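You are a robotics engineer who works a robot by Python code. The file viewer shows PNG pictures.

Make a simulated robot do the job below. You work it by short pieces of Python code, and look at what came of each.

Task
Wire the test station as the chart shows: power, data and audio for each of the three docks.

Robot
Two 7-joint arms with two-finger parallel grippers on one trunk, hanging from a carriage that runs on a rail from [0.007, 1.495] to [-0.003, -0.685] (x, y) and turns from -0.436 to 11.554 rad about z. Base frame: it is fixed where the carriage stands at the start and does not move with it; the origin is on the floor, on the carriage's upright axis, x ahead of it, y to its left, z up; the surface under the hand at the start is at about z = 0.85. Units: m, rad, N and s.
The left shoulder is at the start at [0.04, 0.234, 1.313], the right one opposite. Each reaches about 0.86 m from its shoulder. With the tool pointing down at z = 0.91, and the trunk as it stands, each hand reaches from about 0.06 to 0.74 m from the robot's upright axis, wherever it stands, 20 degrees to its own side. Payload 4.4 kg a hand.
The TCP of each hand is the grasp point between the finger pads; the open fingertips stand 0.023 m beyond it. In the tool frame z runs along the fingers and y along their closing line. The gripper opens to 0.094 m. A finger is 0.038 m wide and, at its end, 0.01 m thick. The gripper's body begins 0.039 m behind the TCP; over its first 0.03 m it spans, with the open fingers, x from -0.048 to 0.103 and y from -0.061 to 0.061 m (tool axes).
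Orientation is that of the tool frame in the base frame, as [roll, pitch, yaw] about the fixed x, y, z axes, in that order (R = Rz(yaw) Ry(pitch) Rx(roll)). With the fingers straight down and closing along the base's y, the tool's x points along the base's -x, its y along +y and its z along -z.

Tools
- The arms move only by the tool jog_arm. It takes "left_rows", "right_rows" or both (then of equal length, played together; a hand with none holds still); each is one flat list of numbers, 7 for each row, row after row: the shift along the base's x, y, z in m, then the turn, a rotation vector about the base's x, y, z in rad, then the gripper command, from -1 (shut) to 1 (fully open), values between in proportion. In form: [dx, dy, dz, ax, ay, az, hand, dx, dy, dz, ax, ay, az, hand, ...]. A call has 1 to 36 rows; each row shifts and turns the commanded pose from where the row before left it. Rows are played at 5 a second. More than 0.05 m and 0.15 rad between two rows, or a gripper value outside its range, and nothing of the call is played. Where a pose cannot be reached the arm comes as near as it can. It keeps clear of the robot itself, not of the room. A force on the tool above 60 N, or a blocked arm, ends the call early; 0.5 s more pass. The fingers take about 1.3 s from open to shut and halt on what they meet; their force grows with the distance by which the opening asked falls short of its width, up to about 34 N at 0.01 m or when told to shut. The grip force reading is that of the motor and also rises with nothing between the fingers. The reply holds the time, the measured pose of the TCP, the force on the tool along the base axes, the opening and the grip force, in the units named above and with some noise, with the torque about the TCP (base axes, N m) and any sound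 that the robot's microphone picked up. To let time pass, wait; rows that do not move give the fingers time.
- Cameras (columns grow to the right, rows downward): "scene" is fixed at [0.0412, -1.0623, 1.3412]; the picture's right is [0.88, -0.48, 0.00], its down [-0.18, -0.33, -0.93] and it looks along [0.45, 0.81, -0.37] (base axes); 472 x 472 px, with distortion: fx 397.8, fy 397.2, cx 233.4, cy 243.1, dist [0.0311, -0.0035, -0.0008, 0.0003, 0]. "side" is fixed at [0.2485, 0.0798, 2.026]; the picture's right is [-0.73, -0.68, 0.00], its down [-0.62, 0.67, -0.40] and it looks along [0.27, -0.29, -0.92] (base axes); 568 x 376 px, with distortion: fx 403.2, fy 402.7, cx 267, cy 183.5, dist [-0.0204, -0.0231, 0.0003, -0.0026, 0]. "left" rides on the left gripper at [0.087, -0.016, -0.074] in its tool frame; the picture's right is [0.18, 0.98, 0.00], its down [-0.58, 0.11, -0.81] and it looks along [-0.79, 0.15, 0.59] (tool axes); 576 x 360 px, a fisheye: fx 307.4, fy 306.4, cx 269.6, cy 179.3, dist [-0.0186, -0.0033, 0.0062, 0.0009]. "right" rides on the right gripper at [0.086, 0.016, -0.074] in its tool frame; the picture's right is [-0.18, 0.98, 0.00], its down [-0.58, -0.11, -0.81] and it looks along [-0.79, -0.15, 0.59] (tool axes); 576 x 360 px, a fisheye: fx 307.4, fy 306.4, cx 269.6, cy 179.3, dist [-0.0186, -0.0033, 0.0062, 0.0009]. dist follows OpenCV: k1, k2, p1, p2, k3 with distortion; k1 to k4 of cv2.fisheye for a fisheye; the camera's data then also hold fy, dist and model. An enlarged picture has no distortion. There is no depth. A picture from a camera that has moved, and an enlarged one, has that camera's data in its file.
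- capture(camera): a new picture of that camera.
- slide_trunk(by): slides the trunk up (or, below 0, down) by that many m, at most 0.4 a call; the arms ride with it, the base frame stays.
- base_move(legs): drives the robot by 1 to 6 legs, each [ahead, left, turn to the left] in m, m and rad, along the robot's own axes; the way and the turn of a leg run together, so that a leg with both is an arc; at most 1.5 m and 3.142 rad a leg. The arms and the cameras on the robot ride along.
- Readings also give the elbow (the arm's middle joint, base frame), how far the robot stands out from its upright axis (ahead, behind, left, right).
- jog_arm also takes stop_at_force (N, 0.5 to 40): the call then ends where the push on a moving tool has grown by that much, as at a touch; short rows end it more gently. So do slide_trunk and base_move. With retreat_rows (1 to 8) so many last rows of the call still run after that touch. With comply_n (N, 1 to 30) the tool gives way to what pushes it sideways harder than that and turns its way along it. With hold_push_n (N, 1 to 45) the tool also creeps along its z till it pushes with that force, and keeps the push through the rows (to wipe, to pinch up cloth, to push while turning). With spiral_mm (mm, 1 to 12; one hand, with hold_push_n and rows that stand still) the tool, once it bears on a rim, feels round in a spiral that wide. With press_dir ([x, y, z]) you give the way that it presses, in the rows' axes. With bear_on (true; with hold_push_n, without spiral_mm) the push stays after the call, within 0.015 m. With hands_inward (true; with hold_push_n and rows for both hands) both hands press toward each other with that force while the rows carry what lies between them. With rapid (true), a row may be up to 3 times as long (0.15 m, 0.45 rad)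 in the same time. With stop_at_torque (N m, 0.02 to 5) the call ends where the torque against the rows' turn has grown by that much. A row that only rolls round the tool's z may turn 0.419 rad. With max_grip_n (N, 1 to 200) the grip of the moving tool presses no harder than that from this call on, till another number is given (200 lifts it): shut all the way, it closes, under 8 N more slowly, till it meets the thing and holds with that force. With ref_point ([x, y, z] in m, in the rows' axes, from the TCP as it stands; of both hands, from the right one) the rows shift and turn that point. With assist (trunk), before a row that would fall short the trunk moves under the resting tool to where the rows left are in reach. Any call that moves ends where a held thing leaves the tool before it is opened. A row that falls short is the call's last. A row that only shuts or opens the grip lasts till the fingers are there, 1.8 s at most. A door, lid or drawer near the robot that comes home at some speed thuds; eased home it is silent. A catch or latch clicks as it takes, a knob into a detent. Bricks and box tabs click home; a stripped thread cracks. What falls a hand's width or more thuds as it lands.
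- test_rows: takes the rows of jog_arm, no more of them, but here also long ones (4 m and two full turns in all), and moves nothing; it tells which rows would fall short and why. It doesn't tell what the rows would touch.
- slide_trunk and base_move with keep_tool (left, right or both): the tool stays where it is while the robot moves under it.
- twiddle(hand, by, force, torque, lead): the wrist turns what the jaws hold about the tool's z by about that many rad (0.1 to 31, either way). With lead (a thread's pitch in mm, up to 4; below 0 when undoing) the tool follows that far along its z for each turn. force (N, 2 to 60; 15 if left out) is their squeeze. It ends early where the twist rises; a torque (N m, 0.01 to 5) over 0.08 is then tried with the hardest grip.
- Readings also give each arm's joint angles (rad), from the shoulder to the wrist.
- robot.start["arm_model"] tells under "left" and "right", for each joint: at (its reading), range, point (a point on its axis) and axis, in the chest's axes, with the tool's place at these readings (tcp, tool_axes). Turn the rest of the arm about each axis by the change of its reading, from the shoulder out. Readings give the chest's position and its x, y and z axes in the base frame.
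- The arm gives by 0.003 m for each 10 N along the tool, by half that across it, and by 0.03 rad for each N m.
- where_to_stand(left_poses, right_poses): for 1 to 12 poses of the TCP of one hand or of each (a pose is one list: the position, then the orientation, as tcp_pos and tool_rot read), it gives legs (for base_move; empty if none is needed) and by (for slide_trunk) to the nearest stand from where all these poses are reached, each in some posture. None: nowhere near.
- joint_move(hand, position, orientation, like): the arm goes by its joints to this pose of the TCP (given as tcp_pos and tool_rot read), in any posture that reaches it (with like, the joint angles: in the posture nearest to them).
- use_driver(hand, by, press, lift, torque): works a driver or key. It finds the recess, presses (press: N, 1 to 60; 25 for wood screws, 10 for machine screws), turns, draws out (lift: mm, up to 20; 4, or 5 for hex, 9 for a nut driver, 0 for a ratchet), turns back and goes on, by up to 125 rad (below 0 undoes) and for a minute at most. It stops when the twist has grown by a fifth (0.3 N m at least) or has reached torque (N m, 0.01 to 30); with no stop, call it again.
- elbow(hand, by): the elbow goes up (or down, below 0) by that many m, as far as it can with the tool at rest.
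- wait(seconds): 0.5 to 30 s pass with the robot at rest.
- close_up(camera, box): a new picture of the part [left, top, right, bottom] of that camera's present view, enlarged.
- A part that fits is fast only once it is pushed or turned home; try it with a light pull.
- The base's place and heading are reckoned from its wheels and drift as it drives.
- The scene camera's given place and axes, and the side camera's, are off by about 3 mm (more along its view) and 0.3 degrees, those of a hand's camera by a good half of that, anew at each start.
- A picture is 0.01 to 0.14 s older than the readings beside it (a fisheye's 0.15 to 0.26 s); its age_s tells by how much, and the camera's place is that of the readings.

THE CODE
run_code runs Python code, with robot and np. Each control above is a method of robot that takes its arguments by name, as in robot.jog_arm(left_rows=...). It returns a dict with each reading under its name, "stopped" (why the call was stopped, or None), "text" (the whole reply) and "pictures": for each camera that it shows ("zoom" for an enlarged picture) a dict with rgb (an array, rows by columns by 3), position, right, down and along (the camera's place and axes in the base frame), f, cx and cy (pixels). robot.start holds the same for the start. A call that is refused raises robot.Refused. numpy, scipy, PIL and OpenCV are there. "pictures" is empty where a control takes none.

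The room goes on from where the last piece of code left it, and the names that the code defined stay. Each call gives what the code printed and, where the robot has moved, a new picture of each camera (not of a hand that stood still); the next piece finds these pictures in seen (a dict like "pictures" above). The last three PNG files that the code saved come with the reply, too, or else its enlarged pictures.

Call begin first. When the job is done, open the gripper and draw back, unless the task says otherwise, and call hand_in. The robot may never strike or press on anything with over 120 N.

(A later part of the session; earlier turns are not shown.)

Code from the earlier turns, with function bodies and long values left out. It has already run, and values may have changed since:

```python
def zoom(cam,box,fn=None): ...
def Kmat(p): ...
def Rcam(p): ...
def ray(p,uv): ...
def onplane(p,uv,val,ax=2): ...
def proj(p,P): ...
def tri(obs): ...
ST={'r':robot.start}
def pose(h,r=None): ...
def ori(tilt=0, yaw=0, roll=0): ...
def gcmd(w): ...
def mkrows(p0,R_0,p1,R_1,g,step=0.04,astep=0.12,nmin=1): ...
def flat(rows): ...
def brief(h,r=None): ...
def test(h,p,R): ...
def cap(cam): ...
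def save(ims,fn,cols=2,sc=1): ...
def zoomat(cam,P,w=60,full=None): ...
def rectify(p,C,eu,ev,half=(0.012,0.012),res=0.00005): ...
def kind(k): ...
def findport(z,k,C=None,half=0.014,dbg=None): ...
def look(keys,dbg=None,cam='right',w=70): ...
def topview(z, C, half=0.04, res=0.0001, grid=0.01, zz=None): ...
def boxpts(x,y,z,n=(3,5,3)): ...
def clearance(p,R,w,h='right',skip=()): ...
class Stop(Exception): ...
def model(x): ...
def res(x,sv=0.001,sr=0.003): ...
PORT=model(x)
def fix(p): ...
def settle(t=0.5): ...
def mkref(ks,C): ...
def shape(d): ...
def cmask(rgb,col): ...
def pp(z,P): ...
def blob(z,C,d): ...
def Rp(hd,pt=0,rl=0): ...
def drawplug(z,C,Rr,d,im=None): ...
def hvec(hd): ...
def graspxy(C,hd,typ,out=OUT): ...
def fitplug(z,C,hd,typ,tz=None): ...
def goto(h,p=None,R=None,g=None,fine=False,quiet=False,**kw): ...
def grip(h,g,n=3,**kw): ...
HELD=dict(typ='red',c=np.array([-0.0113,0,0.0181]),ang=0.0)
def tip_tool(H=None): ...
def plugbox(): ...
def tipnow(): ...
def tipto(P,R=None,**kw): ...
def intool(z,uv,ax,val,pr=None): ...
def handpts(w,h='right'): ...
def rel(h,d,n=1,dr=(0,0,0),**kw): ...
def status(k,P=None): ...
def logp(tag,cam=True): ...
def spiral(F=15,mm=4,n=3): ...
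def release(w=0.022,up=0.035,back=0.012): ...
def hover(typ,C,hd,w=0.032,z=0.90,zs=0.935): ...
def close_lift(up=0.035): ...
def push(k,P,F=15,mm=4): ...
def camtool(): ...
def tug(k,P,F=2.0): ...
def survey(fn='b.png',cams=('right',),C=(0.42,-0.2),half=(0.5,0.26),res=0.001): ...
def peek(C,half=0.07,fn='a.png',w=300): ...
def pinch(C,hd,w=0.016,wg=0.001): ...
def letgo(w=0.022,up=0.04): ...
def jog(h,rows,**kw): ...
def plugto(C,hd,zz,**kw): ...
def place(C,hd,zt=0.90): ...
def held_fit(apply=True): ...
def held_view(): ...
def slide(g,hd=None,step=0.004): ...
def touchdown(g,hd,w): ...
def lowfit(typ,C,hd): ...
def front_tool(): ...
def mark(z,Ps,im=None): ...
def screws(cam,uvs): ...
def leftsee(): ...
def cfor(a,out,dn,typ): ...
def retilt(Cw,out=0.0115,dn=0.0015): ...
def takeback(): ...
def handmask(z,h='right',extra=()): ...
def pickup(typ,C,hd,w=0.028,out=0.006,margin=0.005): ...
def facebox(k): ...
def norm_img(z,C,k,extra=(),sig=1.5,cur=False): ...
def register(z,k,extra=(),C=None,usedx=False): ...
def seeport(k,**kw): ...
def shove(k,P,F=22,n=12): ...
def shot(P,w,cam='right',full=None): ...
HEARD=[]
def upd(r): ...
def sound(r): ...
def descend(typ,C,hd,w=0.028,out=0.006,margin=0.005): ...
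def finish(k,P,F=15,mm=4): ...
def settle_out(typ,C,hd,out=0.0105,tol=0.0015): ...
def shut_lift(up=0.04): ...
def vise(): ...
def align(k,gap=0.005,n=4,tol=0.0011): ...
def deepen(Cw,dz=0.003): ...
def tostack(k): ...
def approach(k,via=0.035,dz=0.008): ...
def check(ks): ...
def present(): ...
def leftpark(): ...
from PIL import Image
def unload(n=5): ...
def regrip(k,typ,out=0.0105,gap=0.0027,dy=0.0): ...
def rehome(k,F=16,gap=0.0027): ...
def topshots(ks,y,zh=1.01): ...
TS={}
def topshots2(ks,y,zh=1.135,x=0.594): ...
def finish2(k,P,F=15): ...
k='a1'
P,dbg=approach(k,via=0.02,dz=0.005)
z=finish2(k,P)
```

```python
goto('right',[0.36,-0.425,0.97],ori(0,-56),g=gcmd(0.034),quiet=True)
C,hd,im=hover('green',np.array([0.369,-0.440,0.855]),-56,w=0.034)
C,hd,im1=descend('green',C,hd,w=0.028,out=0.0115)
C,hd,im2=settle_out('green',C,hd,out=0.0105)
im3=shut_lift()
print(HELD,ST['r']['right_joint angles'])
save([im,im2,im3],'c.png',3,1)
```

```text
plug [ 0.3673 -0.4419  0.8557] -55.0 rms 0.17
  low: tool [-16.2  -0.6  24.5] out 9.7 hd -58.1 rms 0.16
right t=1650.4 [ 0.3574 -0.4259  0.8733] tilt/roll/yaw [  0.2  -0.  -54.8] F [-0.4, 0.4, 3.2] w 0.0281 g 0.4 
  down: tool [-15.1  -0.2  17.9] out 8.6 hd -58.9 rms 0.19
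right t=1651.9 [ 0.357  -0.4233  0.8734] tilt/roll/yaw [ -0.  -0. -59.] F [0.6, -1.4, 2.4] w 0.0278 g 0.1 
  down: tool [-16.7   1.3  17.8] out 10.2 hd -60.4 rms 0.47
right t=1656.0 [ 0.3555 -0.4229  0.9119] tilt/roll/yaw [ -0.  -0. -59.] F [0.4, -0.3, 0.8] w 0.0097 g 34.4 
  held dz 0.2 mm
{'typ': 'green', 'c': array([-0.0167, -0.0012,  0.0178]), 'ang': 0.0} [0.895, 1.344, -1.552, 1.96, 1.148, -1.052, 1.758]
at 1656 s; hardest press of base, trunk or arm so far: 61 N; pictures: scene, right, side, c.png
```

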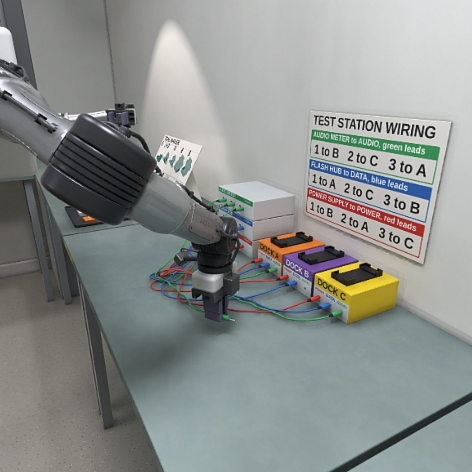

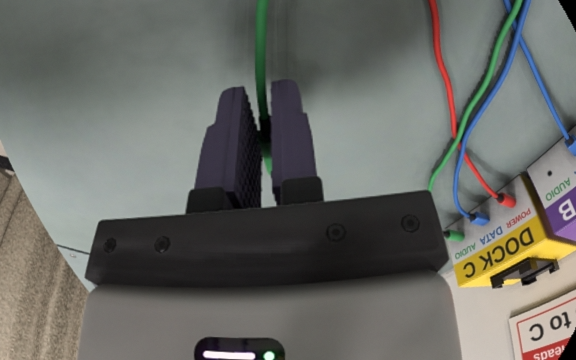

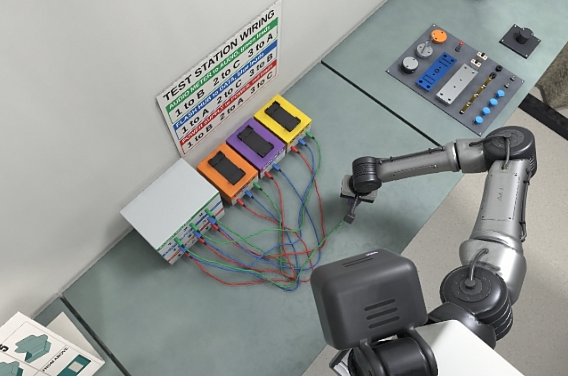

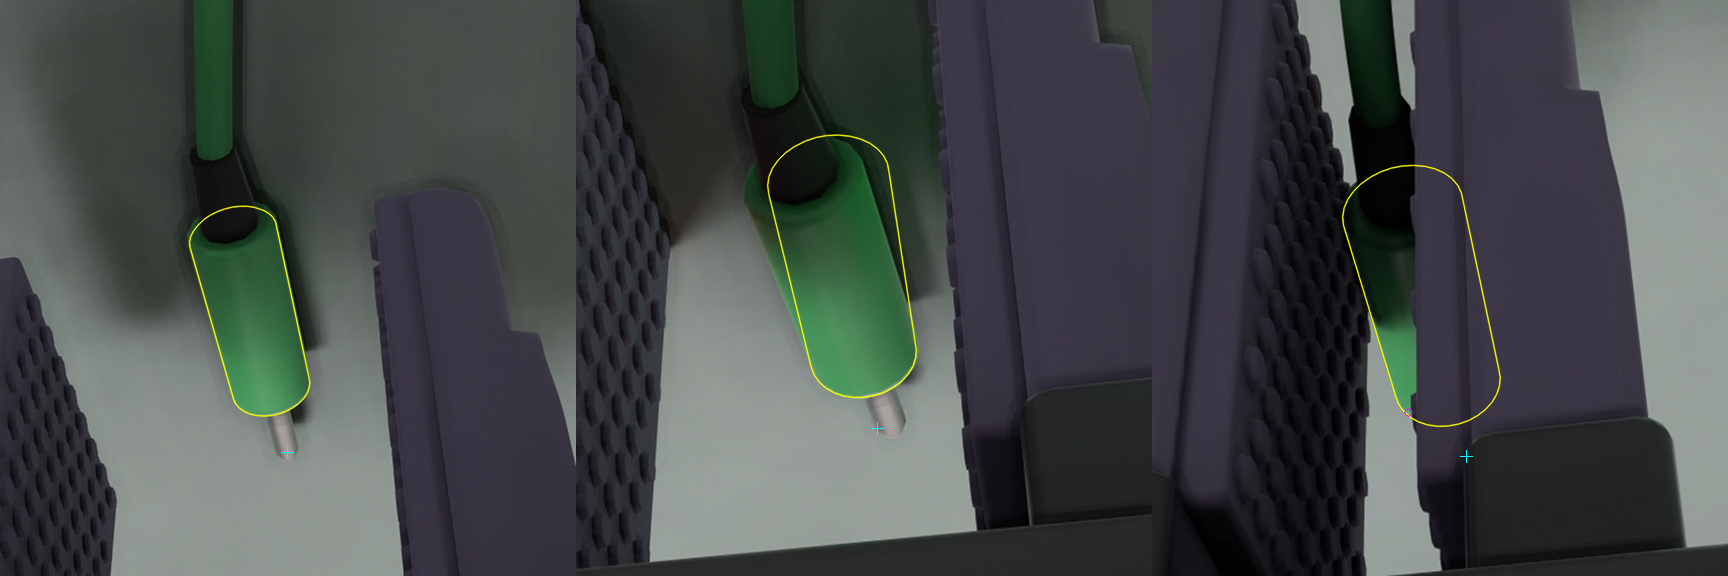

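```python
k='Ba'
goto('right',[0.34,-0.42,1.10],ori(0,-45),step=0.025,quiet=True)
goto('right',[0.47,-0.40,1.09],ori(0,-15),step=0.02,quiet=True)
tipto([0.56,PORT[k][1],PORT[k][2]+0.06],ori(0,0),step=0.02)
P,dbg=approach(k,via=0.025,dz=0.02)
brief('right')
save([dbg],'a.png',1,1)
save([shot(PORT[k],160)['rgb'],shot(PORT[k],80,'scene')['rgb']],'b.png',2,1)
```

```text
right t=1664.0 [ 0.5194 -0.3901  0.9511] tilt/roll/yaw [-0.3  0.1 -0.1] F [-0.2, -0.6, -0.3] w 0.0097 g 34.4 
  port Ba shift [ 0.   0.  -1.1] port-tip mm [ 8.9 -0.6 -1. ] {'ny': 30, 'nz': 2407, 'cy': 0.98, 'cz': 0.85}  BAD-y
  port Ba shift [ 0.   0.  -0.8] port-tip mm [ 5.4  0.3 -0.8] {'ny': 40, 'nz': 2531, 'cy': 0.99, 'cz': 0.85}  BAD-y
right t=1668.2 [ 0.5707 -0.3915  0.8887] tilt/roll/yaw [ 0.1 -0.  -0.2] F [-0.6, -0.6, -1.2] w 0.0097 g 34.4
at 1668 s; hardest press of base, trunk or arm so far: 61 N; pictures: scene, right, side, a.png, b.png
```

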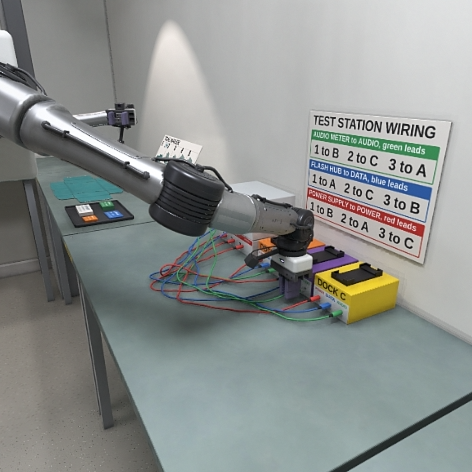

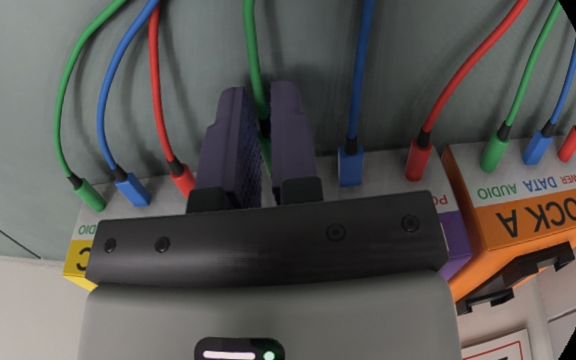

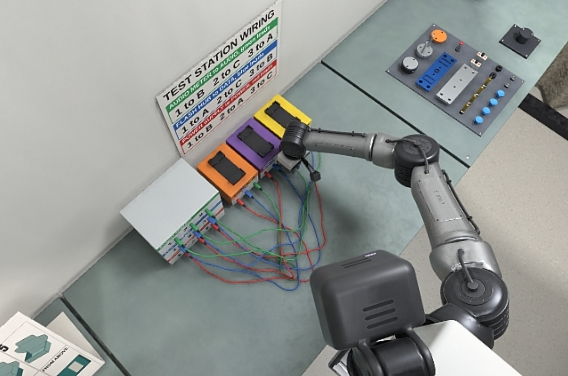

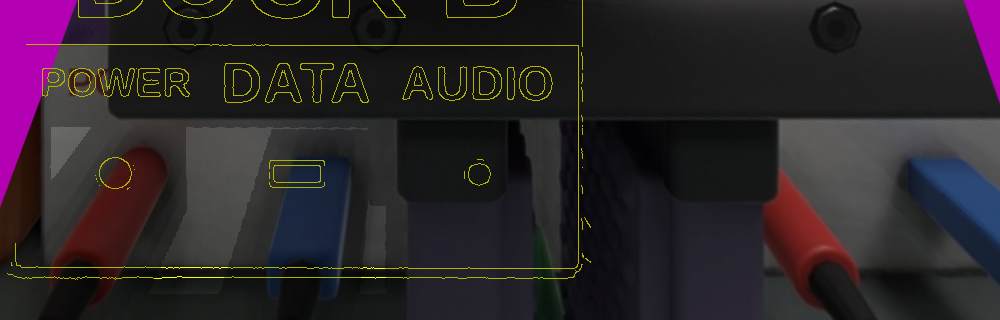

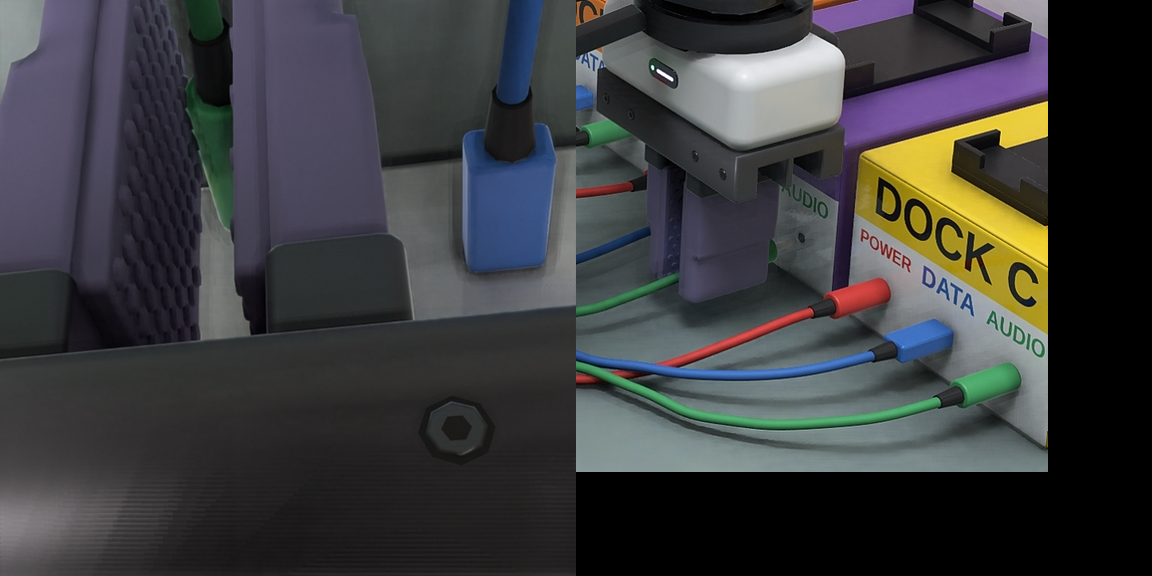

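```python
z=finish2(k,P)
save(([z['rgb']] if z else [])+[shot(PORT[k],70,'scene')['rgb']],'c.png',2,1)
```

```text
!! 1672.4 heard: snap
   >> the right tool went since the first touch: [0.0116, -0.0007, 0.0015]
   stopped in row 3 (right hand): it sank and bears again, or is held from two sides; the commanded pose is now the measured one
  tip-port mm [8.9 1.2 1.1] F [1.3, -1.7, -3.4] T [-0.06, 0.11, -0.1] w 0.0097
  port Ba shift [ 0.1 -0.2  0.6] port-tip mm [-9.9 -0.7 -1.1] {'ny': 4642, 'nz': 6292, 'cy': 0.95, 'cz': 0.93} 
right t=1674.8 [ 0.5853 -0.3906  0.8896] tilt/roll/yaw [-0.9  0.5  0.4] F [-0.5, -2.5, -0.7] w 0.0097 g 34.1
at 1681 s; hardest press of base, trunk or arm so far: 61 N; pictures: scene, right, side, c.png
```

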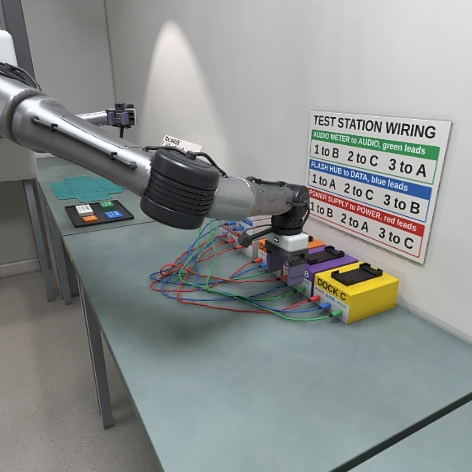

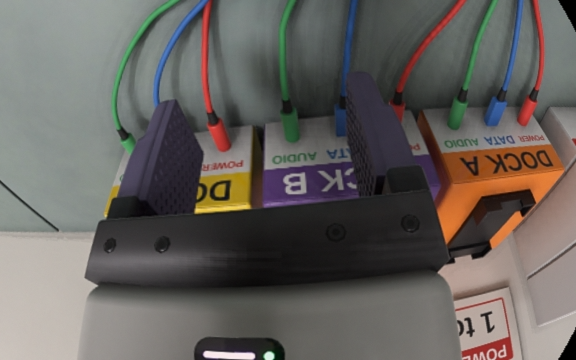

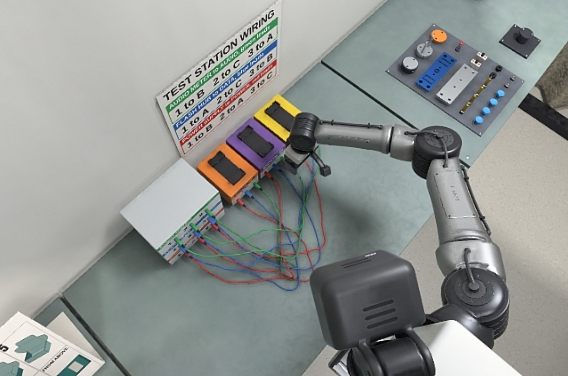

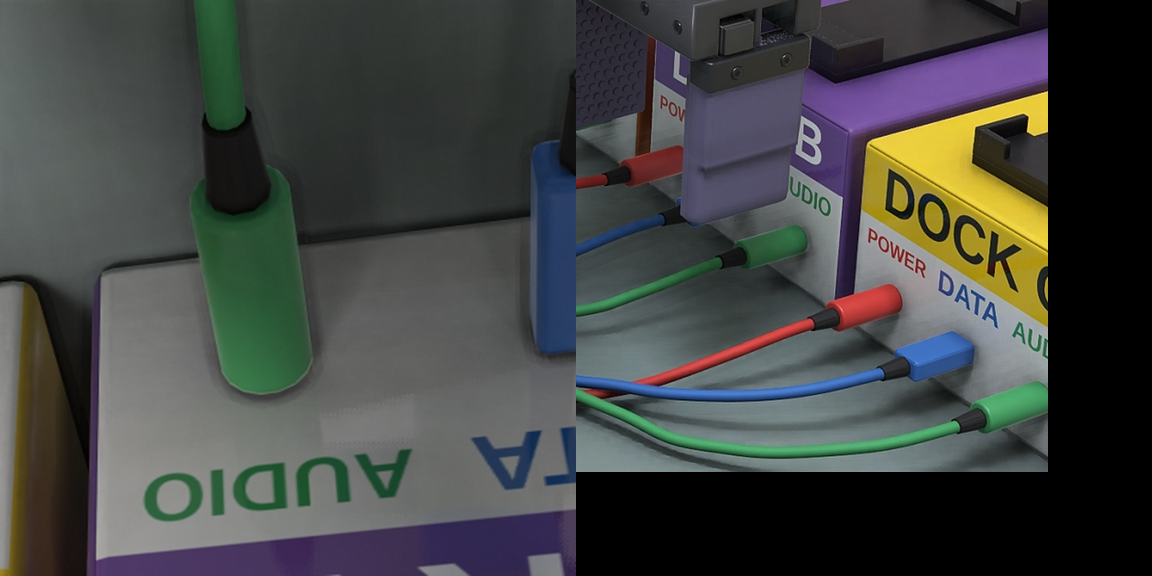

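```python
goto('right',[0.54,-0.41,1.02],ori(0,0),quiet=True)
goto('right',[0.53,-0.44,1.07],ori(-22,-50),quiet=True)
for ks,y in [(['Cp','Cd','Ca'],-0.47),(['Bp','Bd','Ba'],-0.365),(['Ap','Ad','Aa'],-0.245)]:
    for k_,im in zip(ks,topshots(ks,y,1.015)): TS[k_]=im
save([TS[d+t] for d in 'ABC' for t in 'pda'],'a.png',3,0.9)
goto('right',[0.585,-0.235,1.135],ori(-32,-90),quiet=True)
ims=topshots2(['a3'],-0.095)+topshots2(['a2','a1'],-0.02)
save(ims,'b.png',3,0.9)
```

```text
at 1711 s; hardest press of base, trunk or arm so far: 61 N; pictures: scene, right, side, a.png, b.png
```

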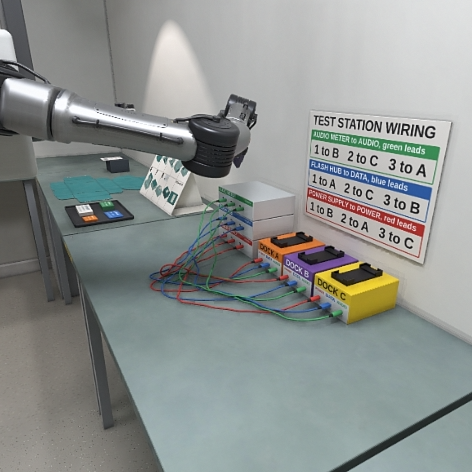

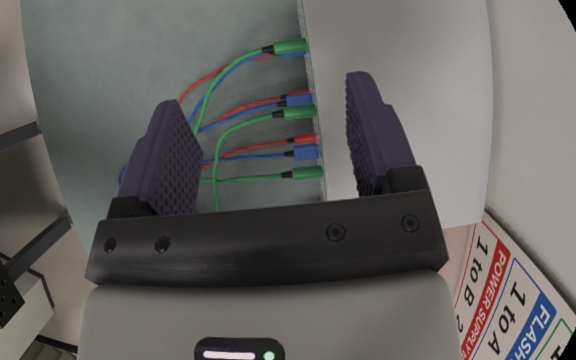

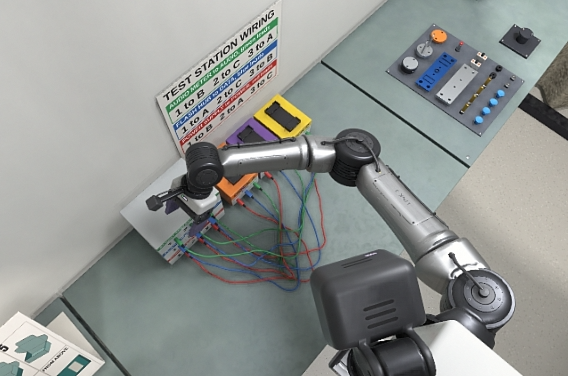

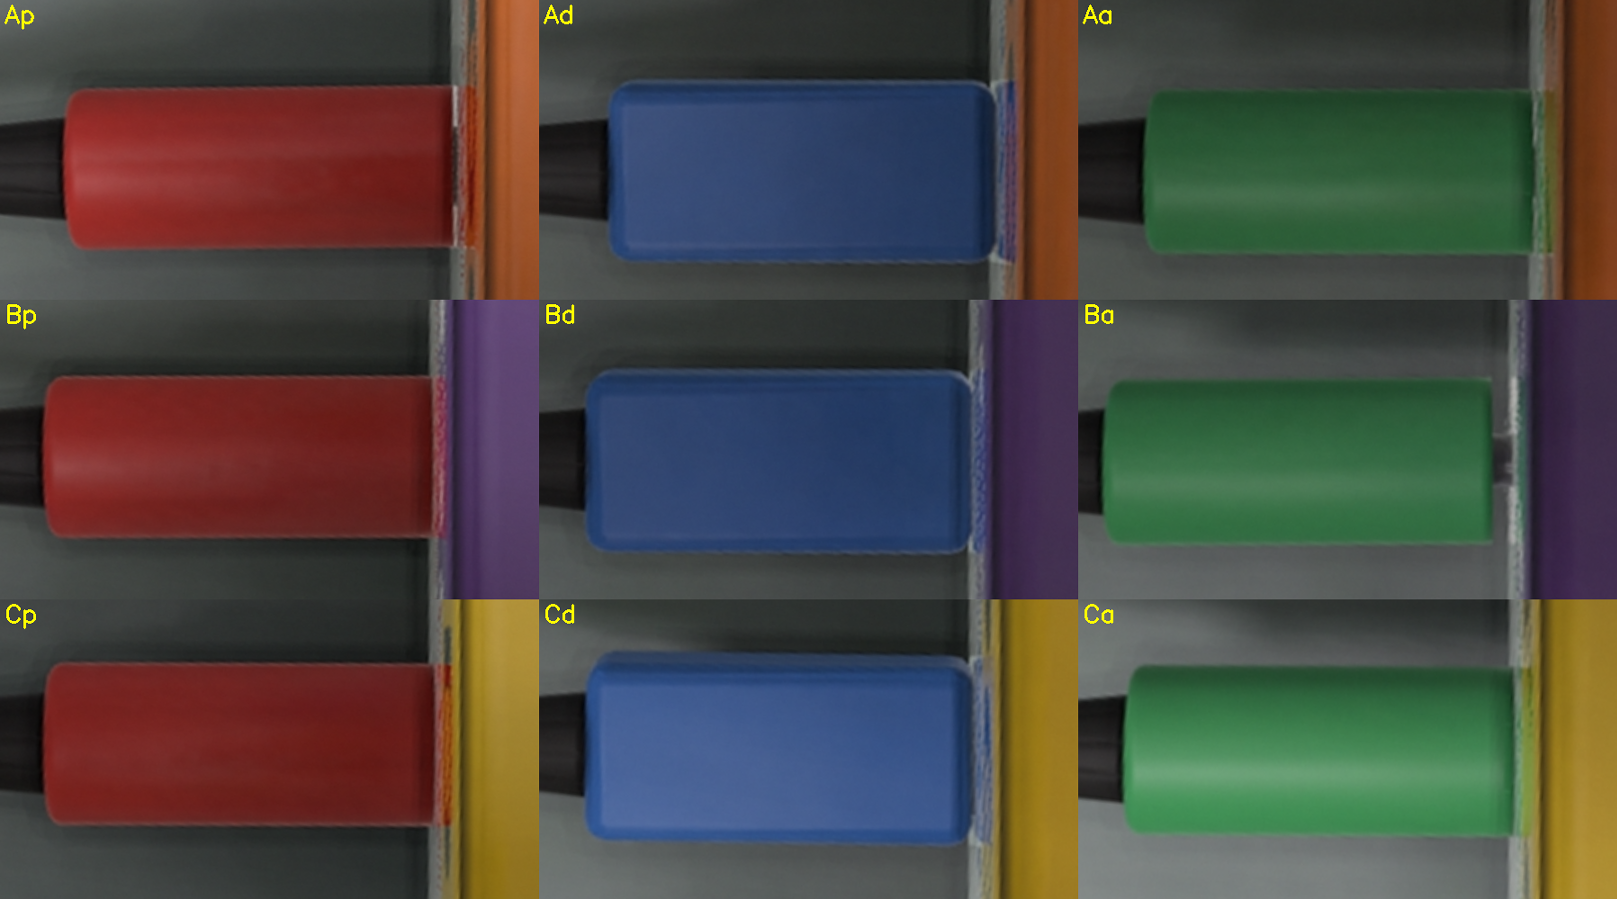

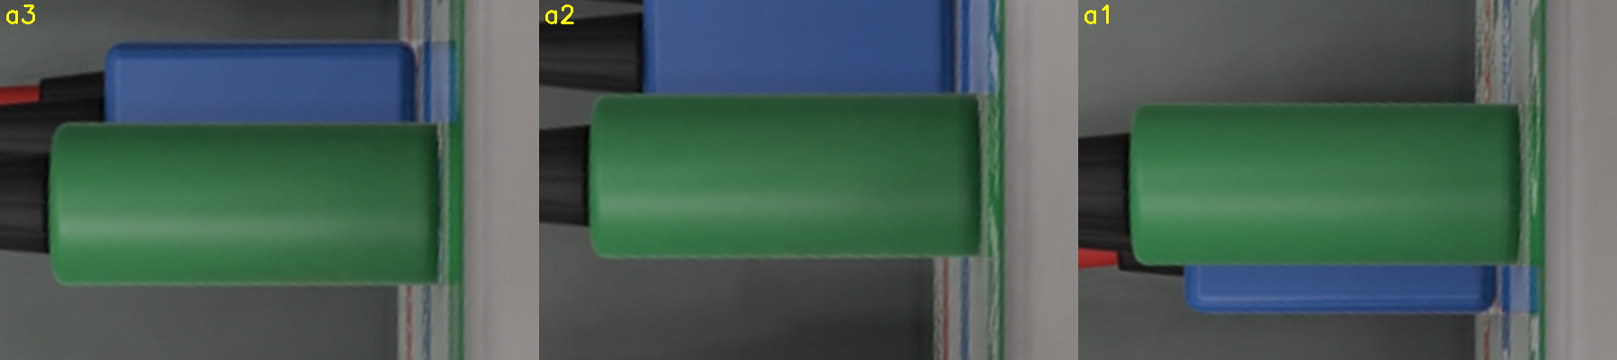

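```python
goto('right',[0.57,-0.26,1.135],ori(-32,-90),quiet=True)
goto('right',[0.54,-0.36,1.08],ori(-20,-50),quiet=True)
k='Ba'
goto('right',[0.55,-0.39,0.99],ori(0,0),g=gcmd(0.024),quiet=True)
goto('right',[0.582,PORT[k][1]+0.001,0.925],ori(0,0),step=0.015,quiet=True)
im=regrip(k,'green',gap=0.0013)
save([im,shot(PORT[k],70,'scene')['rgb']],'c.png',2,1)
```

```text
c [-17.321   -0.6263  20.1639]
right t=1726.0 [ 0.5861 -0.3894  0.8902] tilt/roll/yaw [-0.2  0.  -0. ] F [-0.8, 0.1, 0.0] w 0.0225 g 0.1
at 1726 s; hardest press of base, trunk or arm so far: 61 N; pictures: scene, right, side, c.png
```

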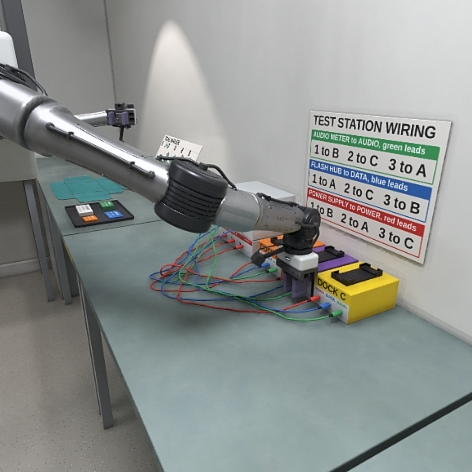

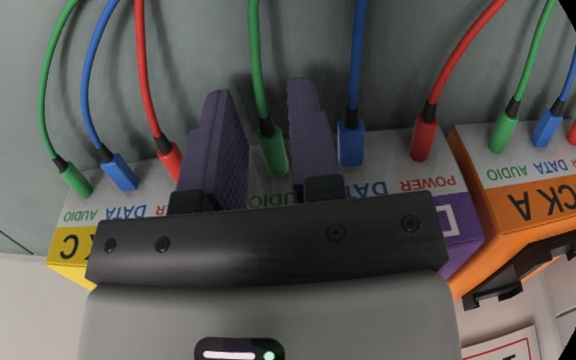

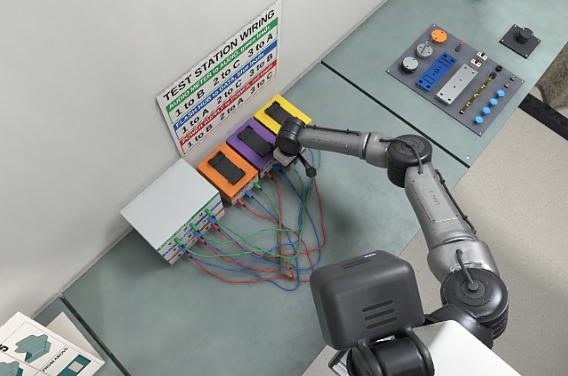

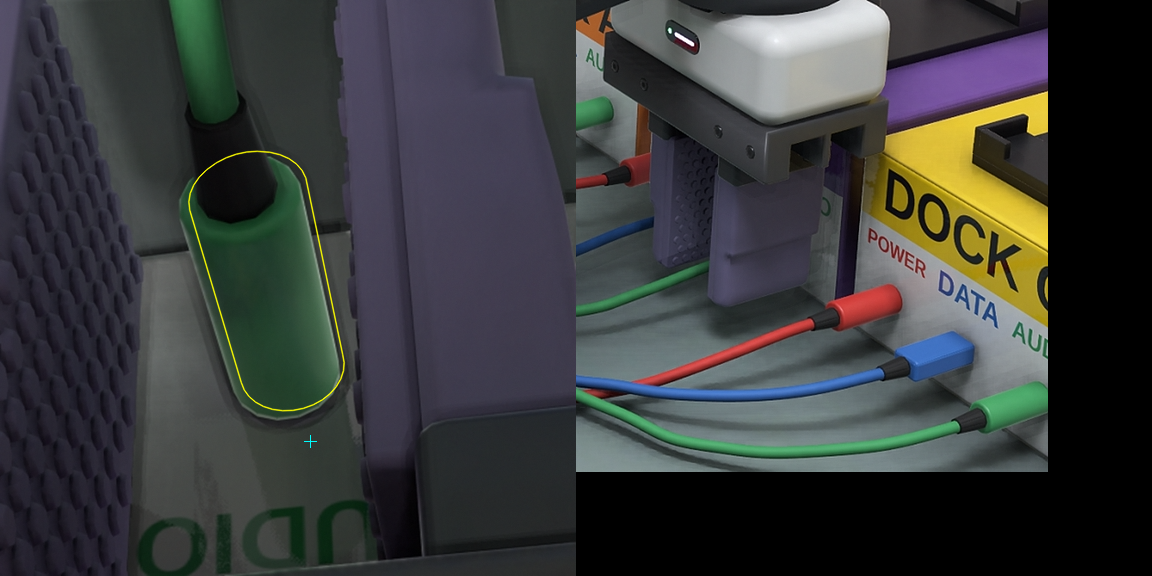

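```python
rel('right',[0,0,-0.0015],2);settle()
s=rehome('Ba',15,0.0013)
release()
goto('right',[0.55,-0.395,0.97],ori(0,0),quiet=True)
goto('right',[0.54,-0.40,1.02],ori(0,0),g=gcmd(0.07),quiet=True)
goto('right',[0.54,-0.39,1.07],ori(-22,-50),quiet=True)
ks=['Bp','Bd','Ba','Cp']
ims=topshots(ks,-0.385,1.015)
save(ims,'a.png',2,1)
```

```text
right t=1729.8 [ 0.5855 -0.39    0.8875] tilt/roll/yaw [ 0.3 -0.1 -0.1] F [0.0, -0.6, -0.5] w 0.0095 g 34.2 
  tip-port mm [10.7 -0.7  0.1] F [-0.2, -0.3, 0.9] T [-0.02, 0.01, 0.01] w 0.0095
  port Ba shift [ 0.  -1.8 -0.5] port-tip mm [-11.6  -0.4  -1. ] {'ny': 2098, 'nz': 6106, 'cy': 0.89, 'cz': 0.89} 
  shove None [-12.71, 1.39, 4.61] [0.01, 0.07, 0.06] [12.  -2.1 -0.8]
  tip-port mm [12.  -2.1 -0.8] F [-14.8, 1.4, 4.3] T [0.01, 0.1, 0.08] w 0.0095
  port Ba shift [ 0.  -1.5 -1.6] port-tip mm [-11.9  -0.4  -1. ] {'ny': 2561, 'nz': 6234, 'cy': 0.98, 'cz': 0.92} 
right t=1737.3 [ 0.5869 -0.3914  0.8869] tilt/roll/yaw [-0.1 -0.3 -0. ] F [-3.9, 0.1, 0.4] w 0.0095 g 33.9 
  port Ba shift [ 0.  -0.5 -1.3] port-tip mm [-11.8  -0.4  -1.1] {'ny': 2754, 'nz': 6079, 'cy': 0.98, 'cz': 0.92} 
went 1.3 mm False
at 1753 s; hardest press of base, trunk or arm so far: 61 N; pictures: scene, right, side, a.png
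```

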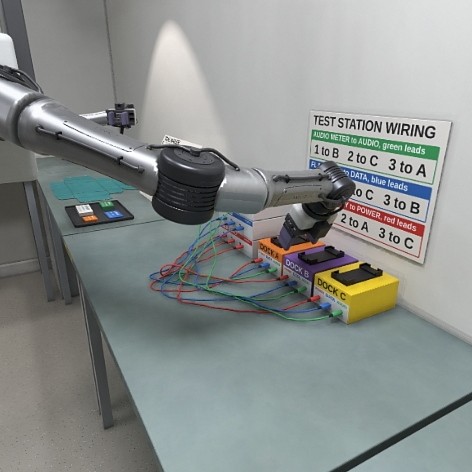

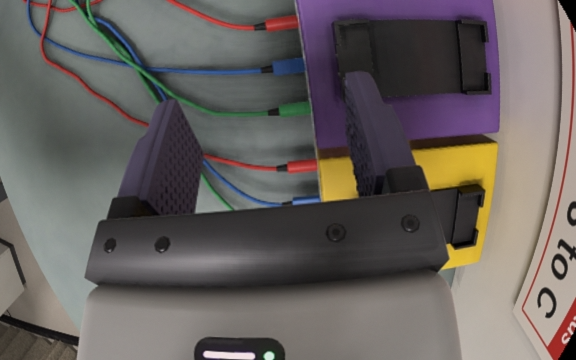

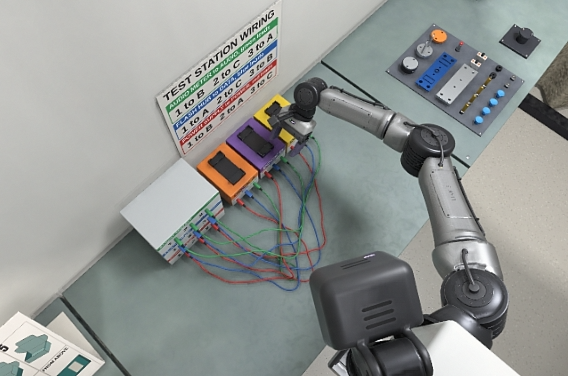

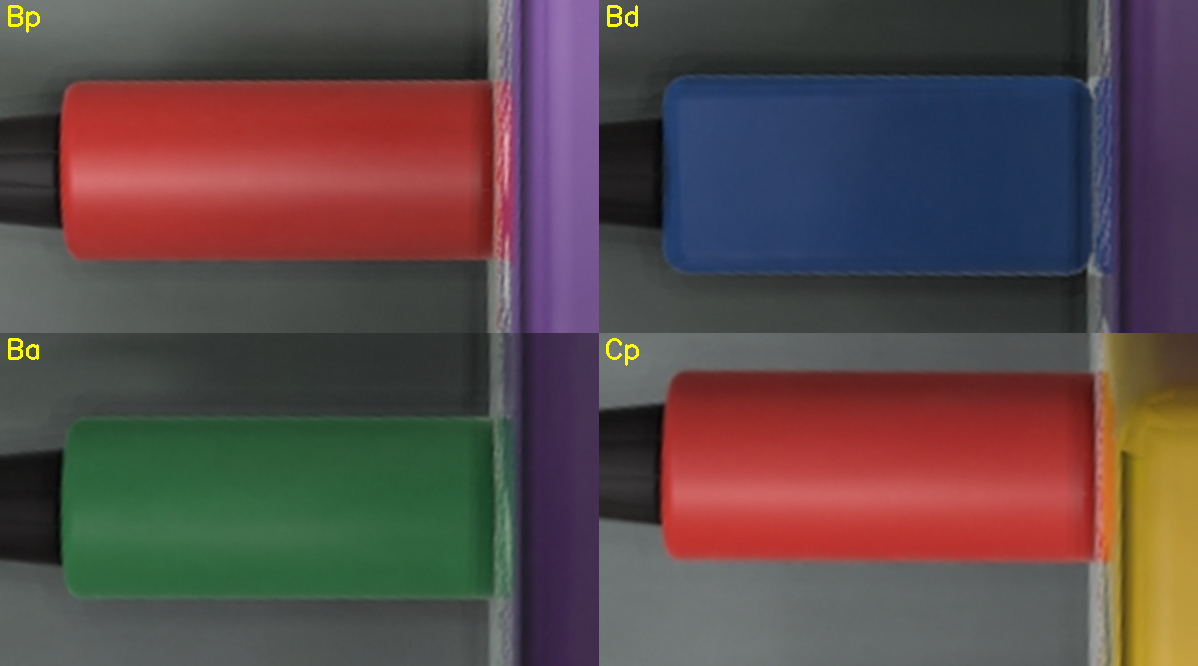

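```python
goto('right',[0.54,-0.40,1.08],ori(-22,-50),quiet=True)
goto('right',[0.42,-0.45,1.12],ori(0,-10),g=1,quiet=True)
goto('right',[0.32,-0.62,1.15],ori(0,0),g=1)
grip('left',1,6);settle(1.0);brief('left')
def big(cam,boxes,cols):
    ims=[robot.close_up(camera=cam,box=b)['pictures']['zoom']['rgb'] for b in boxes];return ims
a=robot.close_up(camera='side',box=[160,125,340,305])['pictures']['zoom']['rgb'];print(a.shape)
Image.fromarray(a).resize((a.shape[1]*3,a.shape[0]*3),Image.LANCZOS).save('a.png')
b=robot.close_up(camera='scene',box=[300,100,440,270])['pictures']['zoom']['rgb']
c=robot.close_up(camera='scene',box=[200,175,350,325])['pictures']['zoom']['rgb']
save([b,c],'b.png',2,1.5)
tiles=[]
for t in (140,220):
    row=[robot.close_up(camera='side',box=[l,t,l+80,t+80])['pictures']['zoom']['rgb'] for l in (170,250)]
    tiles.append(np.hstack(row))
T=np.vstack(tiles);Image.fromarray(T).resize((1400,1400),Image.LANCZOS).save('c.png')
```

```text
right t=1758.9 [ 0.3181 -0.6142  1.1485] tilt/roll/yaw [-0.1  0.1  0. ] F [0.0, 0.1, 0.1] w 0.0935 g 0.1 
left t=1762.6 [0.391  0.3787 1.2291] tilt/roll/yaw [  89.9    0.1 -115. ] F [0.0, -0.2, -0.7] w 0.0936 g 0.0 
(377, 568, 3)
at 1763 s; hardest press of base, trunk or arm so far: 61 N; pictures: scene, right, left, side, a.png, b.png, c.png
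```

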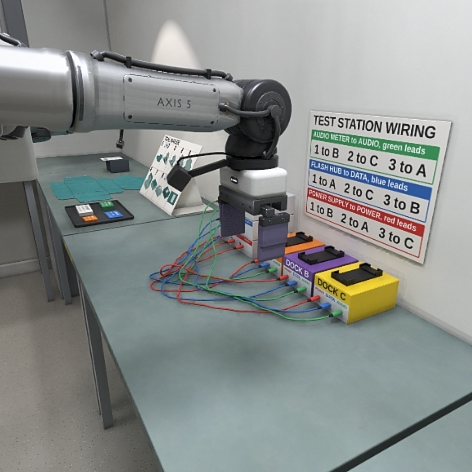

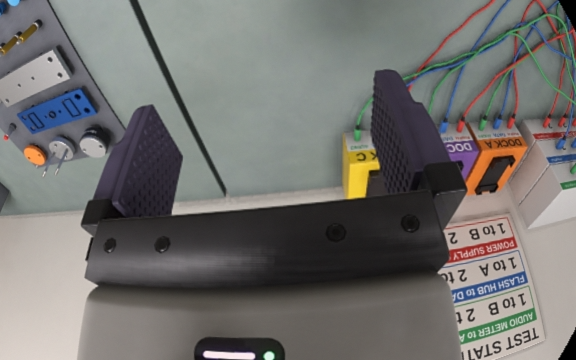

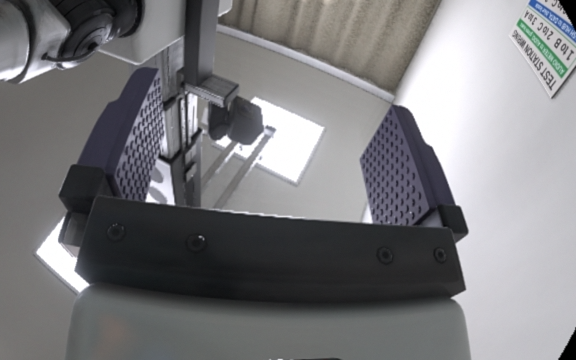

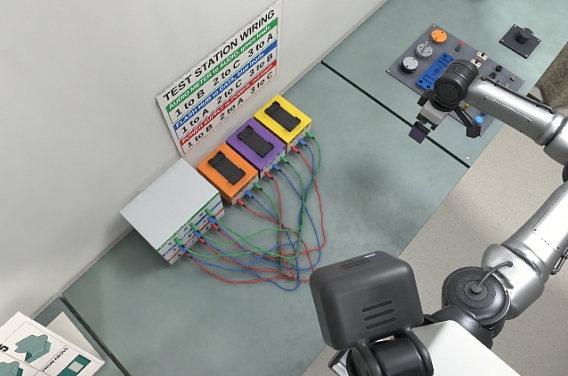

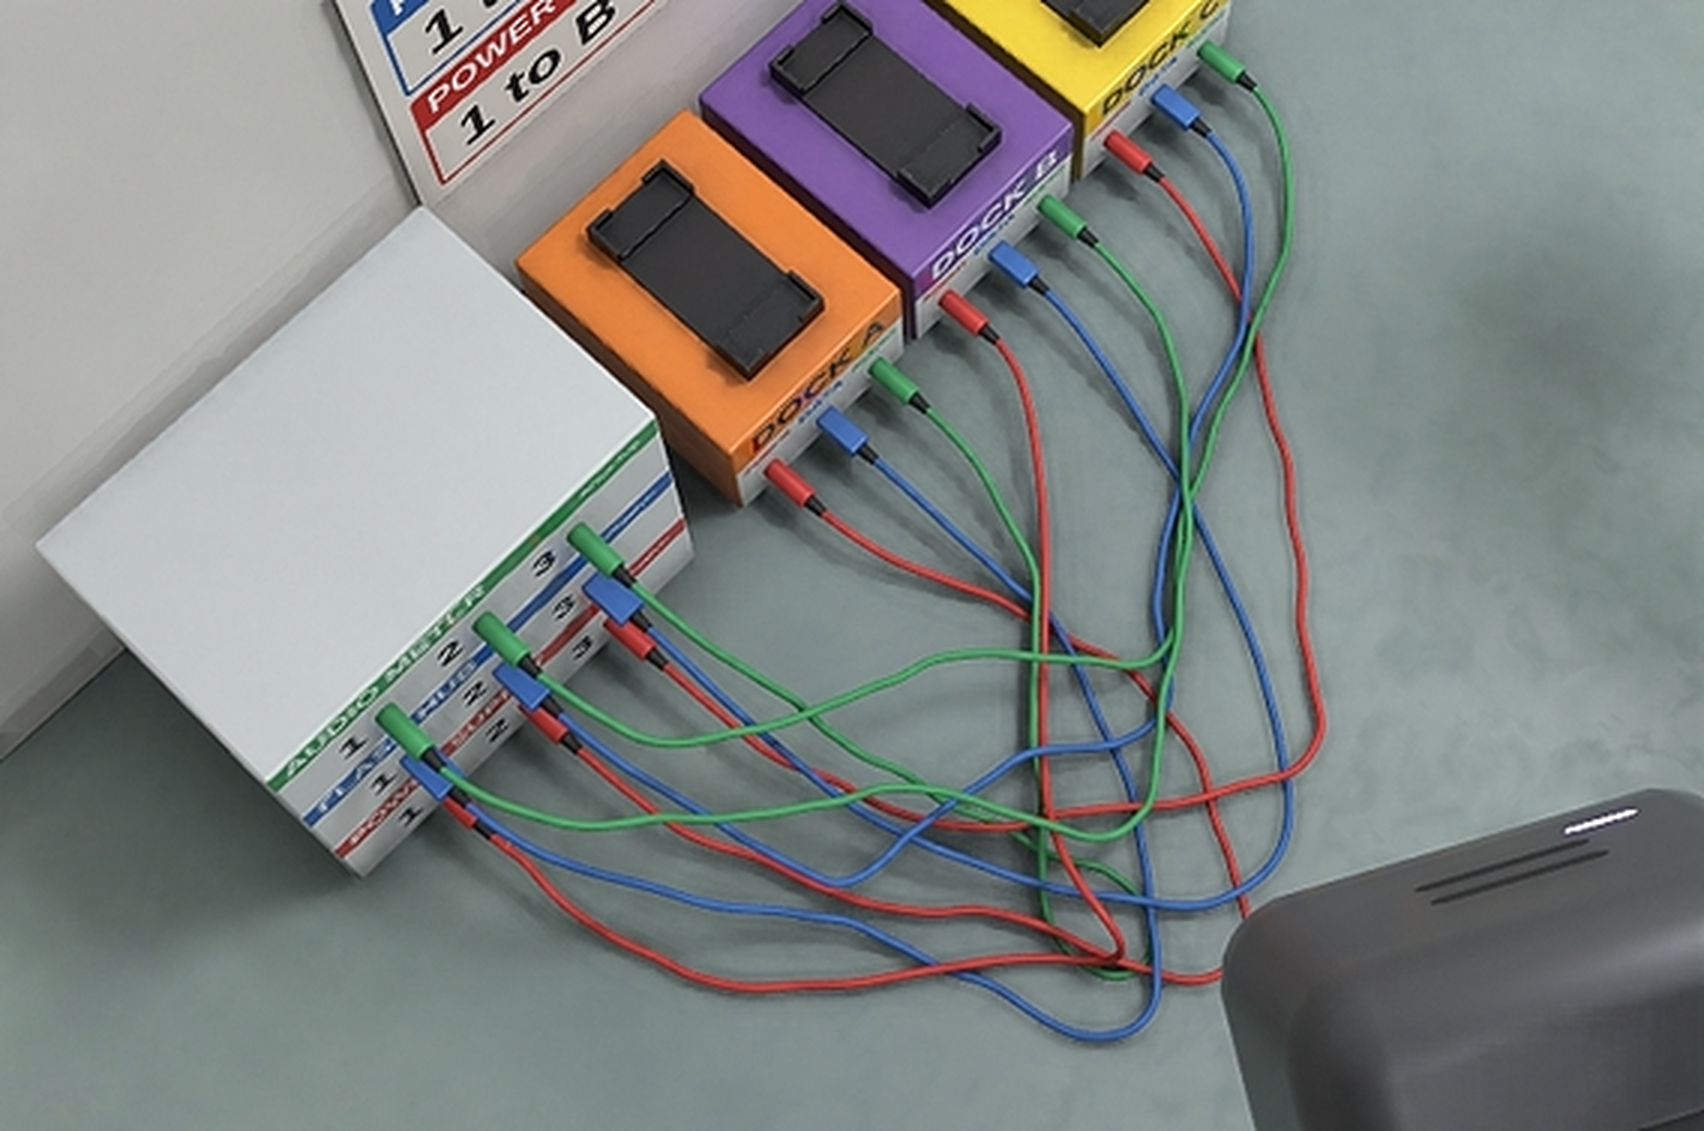

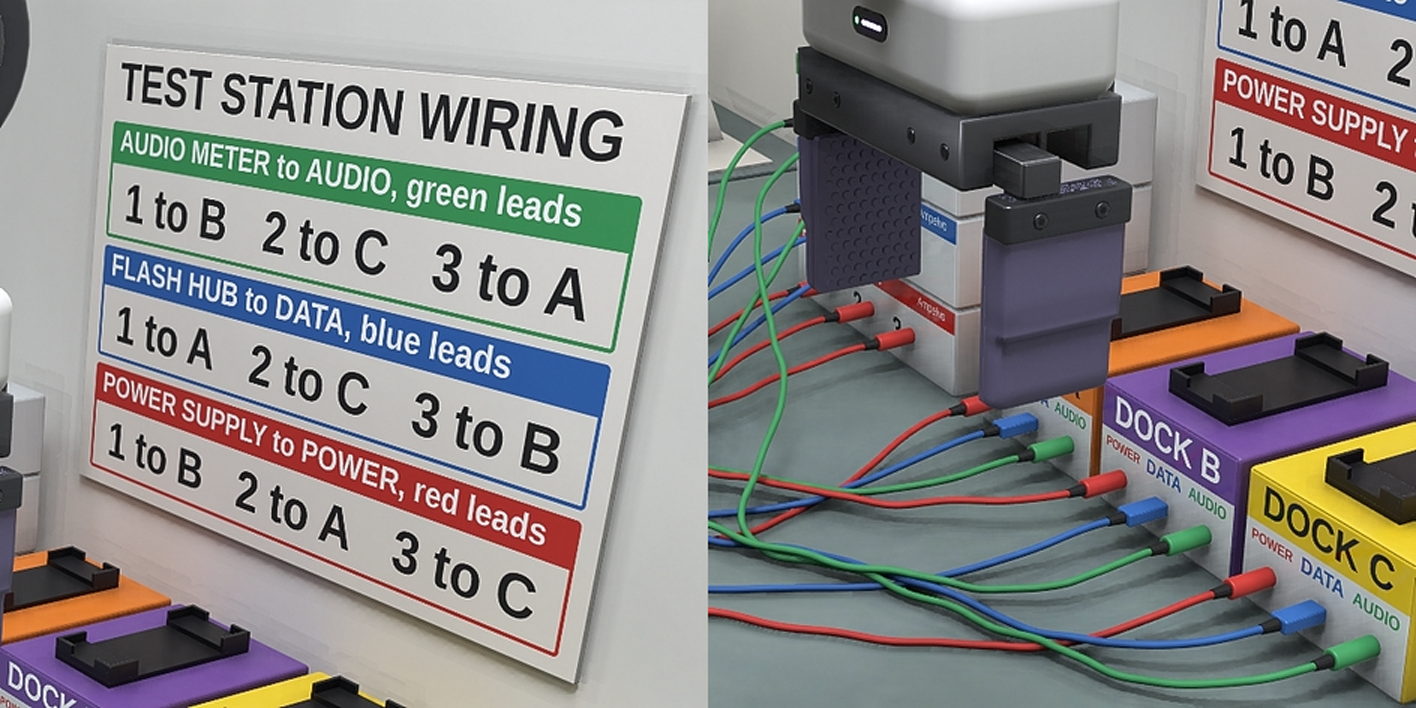

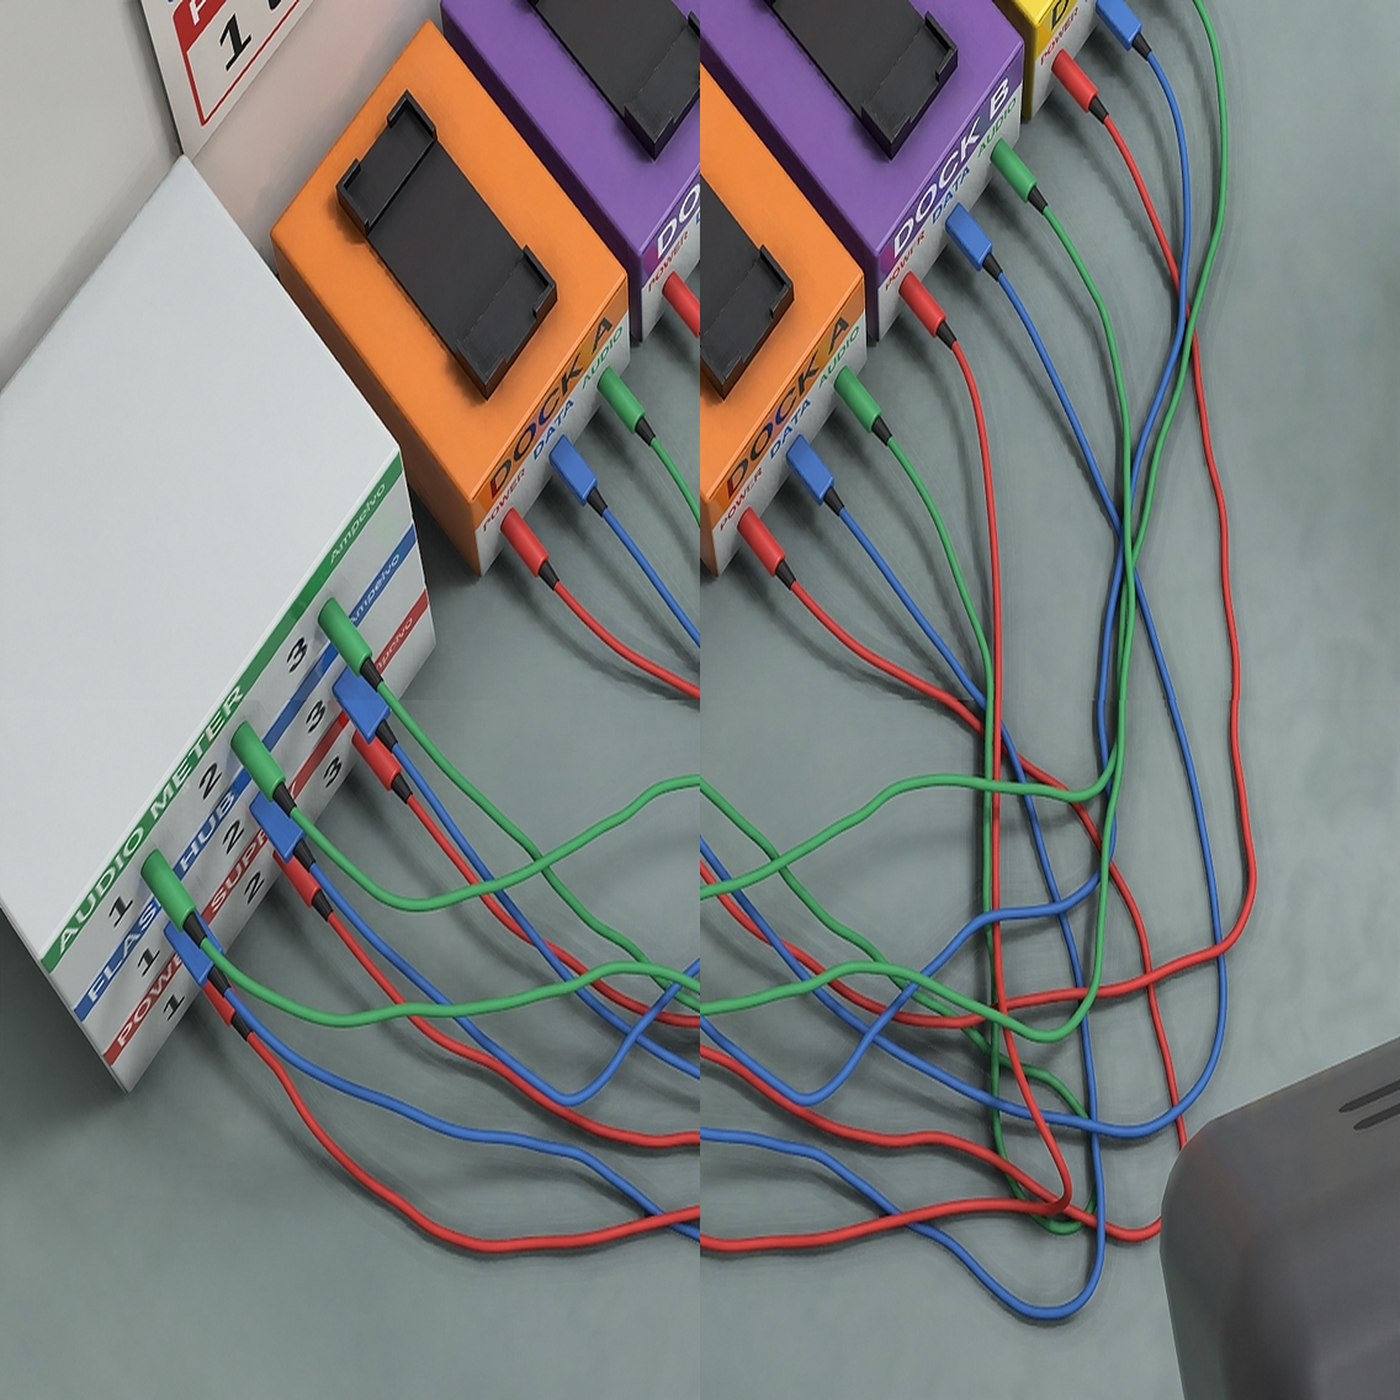

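```python
r=robot.wait(seconds=5);print([l for l in r['text'].split('\n') if 'heard' in l or 'hardest' in l or 'stops' in l])
s0=robot.start['pictures']
ims=[s0['side']['rgb'],cap('side')['rgb'],s0['scene']['rgb'],cap('scene')['rgb']]
save(ims,'d.png',2,1.4)
print(HEARD)
```

```text
['hardest press of base, trunk or arm so far: 61 N', 'stops so far: 2']
[(424.7, 'heard: snap'), (620.2, 'heard: snap'), (752.9, 'heard: snap'), (829.8, 'heard: snap'), (920.4, 'heard: snap'), (994.1, 'heard: snap'), (1037.4, 'heard: snap'), (1110.0, 'heard: snap'), (1234.3, 'heard: snap'), (1276.7, 'heard: snap'), (1310.8, 'heard: snap'), (1337.8, 'heard: snap'), (1535.2, 'heard: snap'), (1630.2, 'heard: snap'), (1672.4, 'heard: snap')]
at 1768 s; hardest press of base, trunk or arm so far: 61 N; pictures: scene, side, d.png
```

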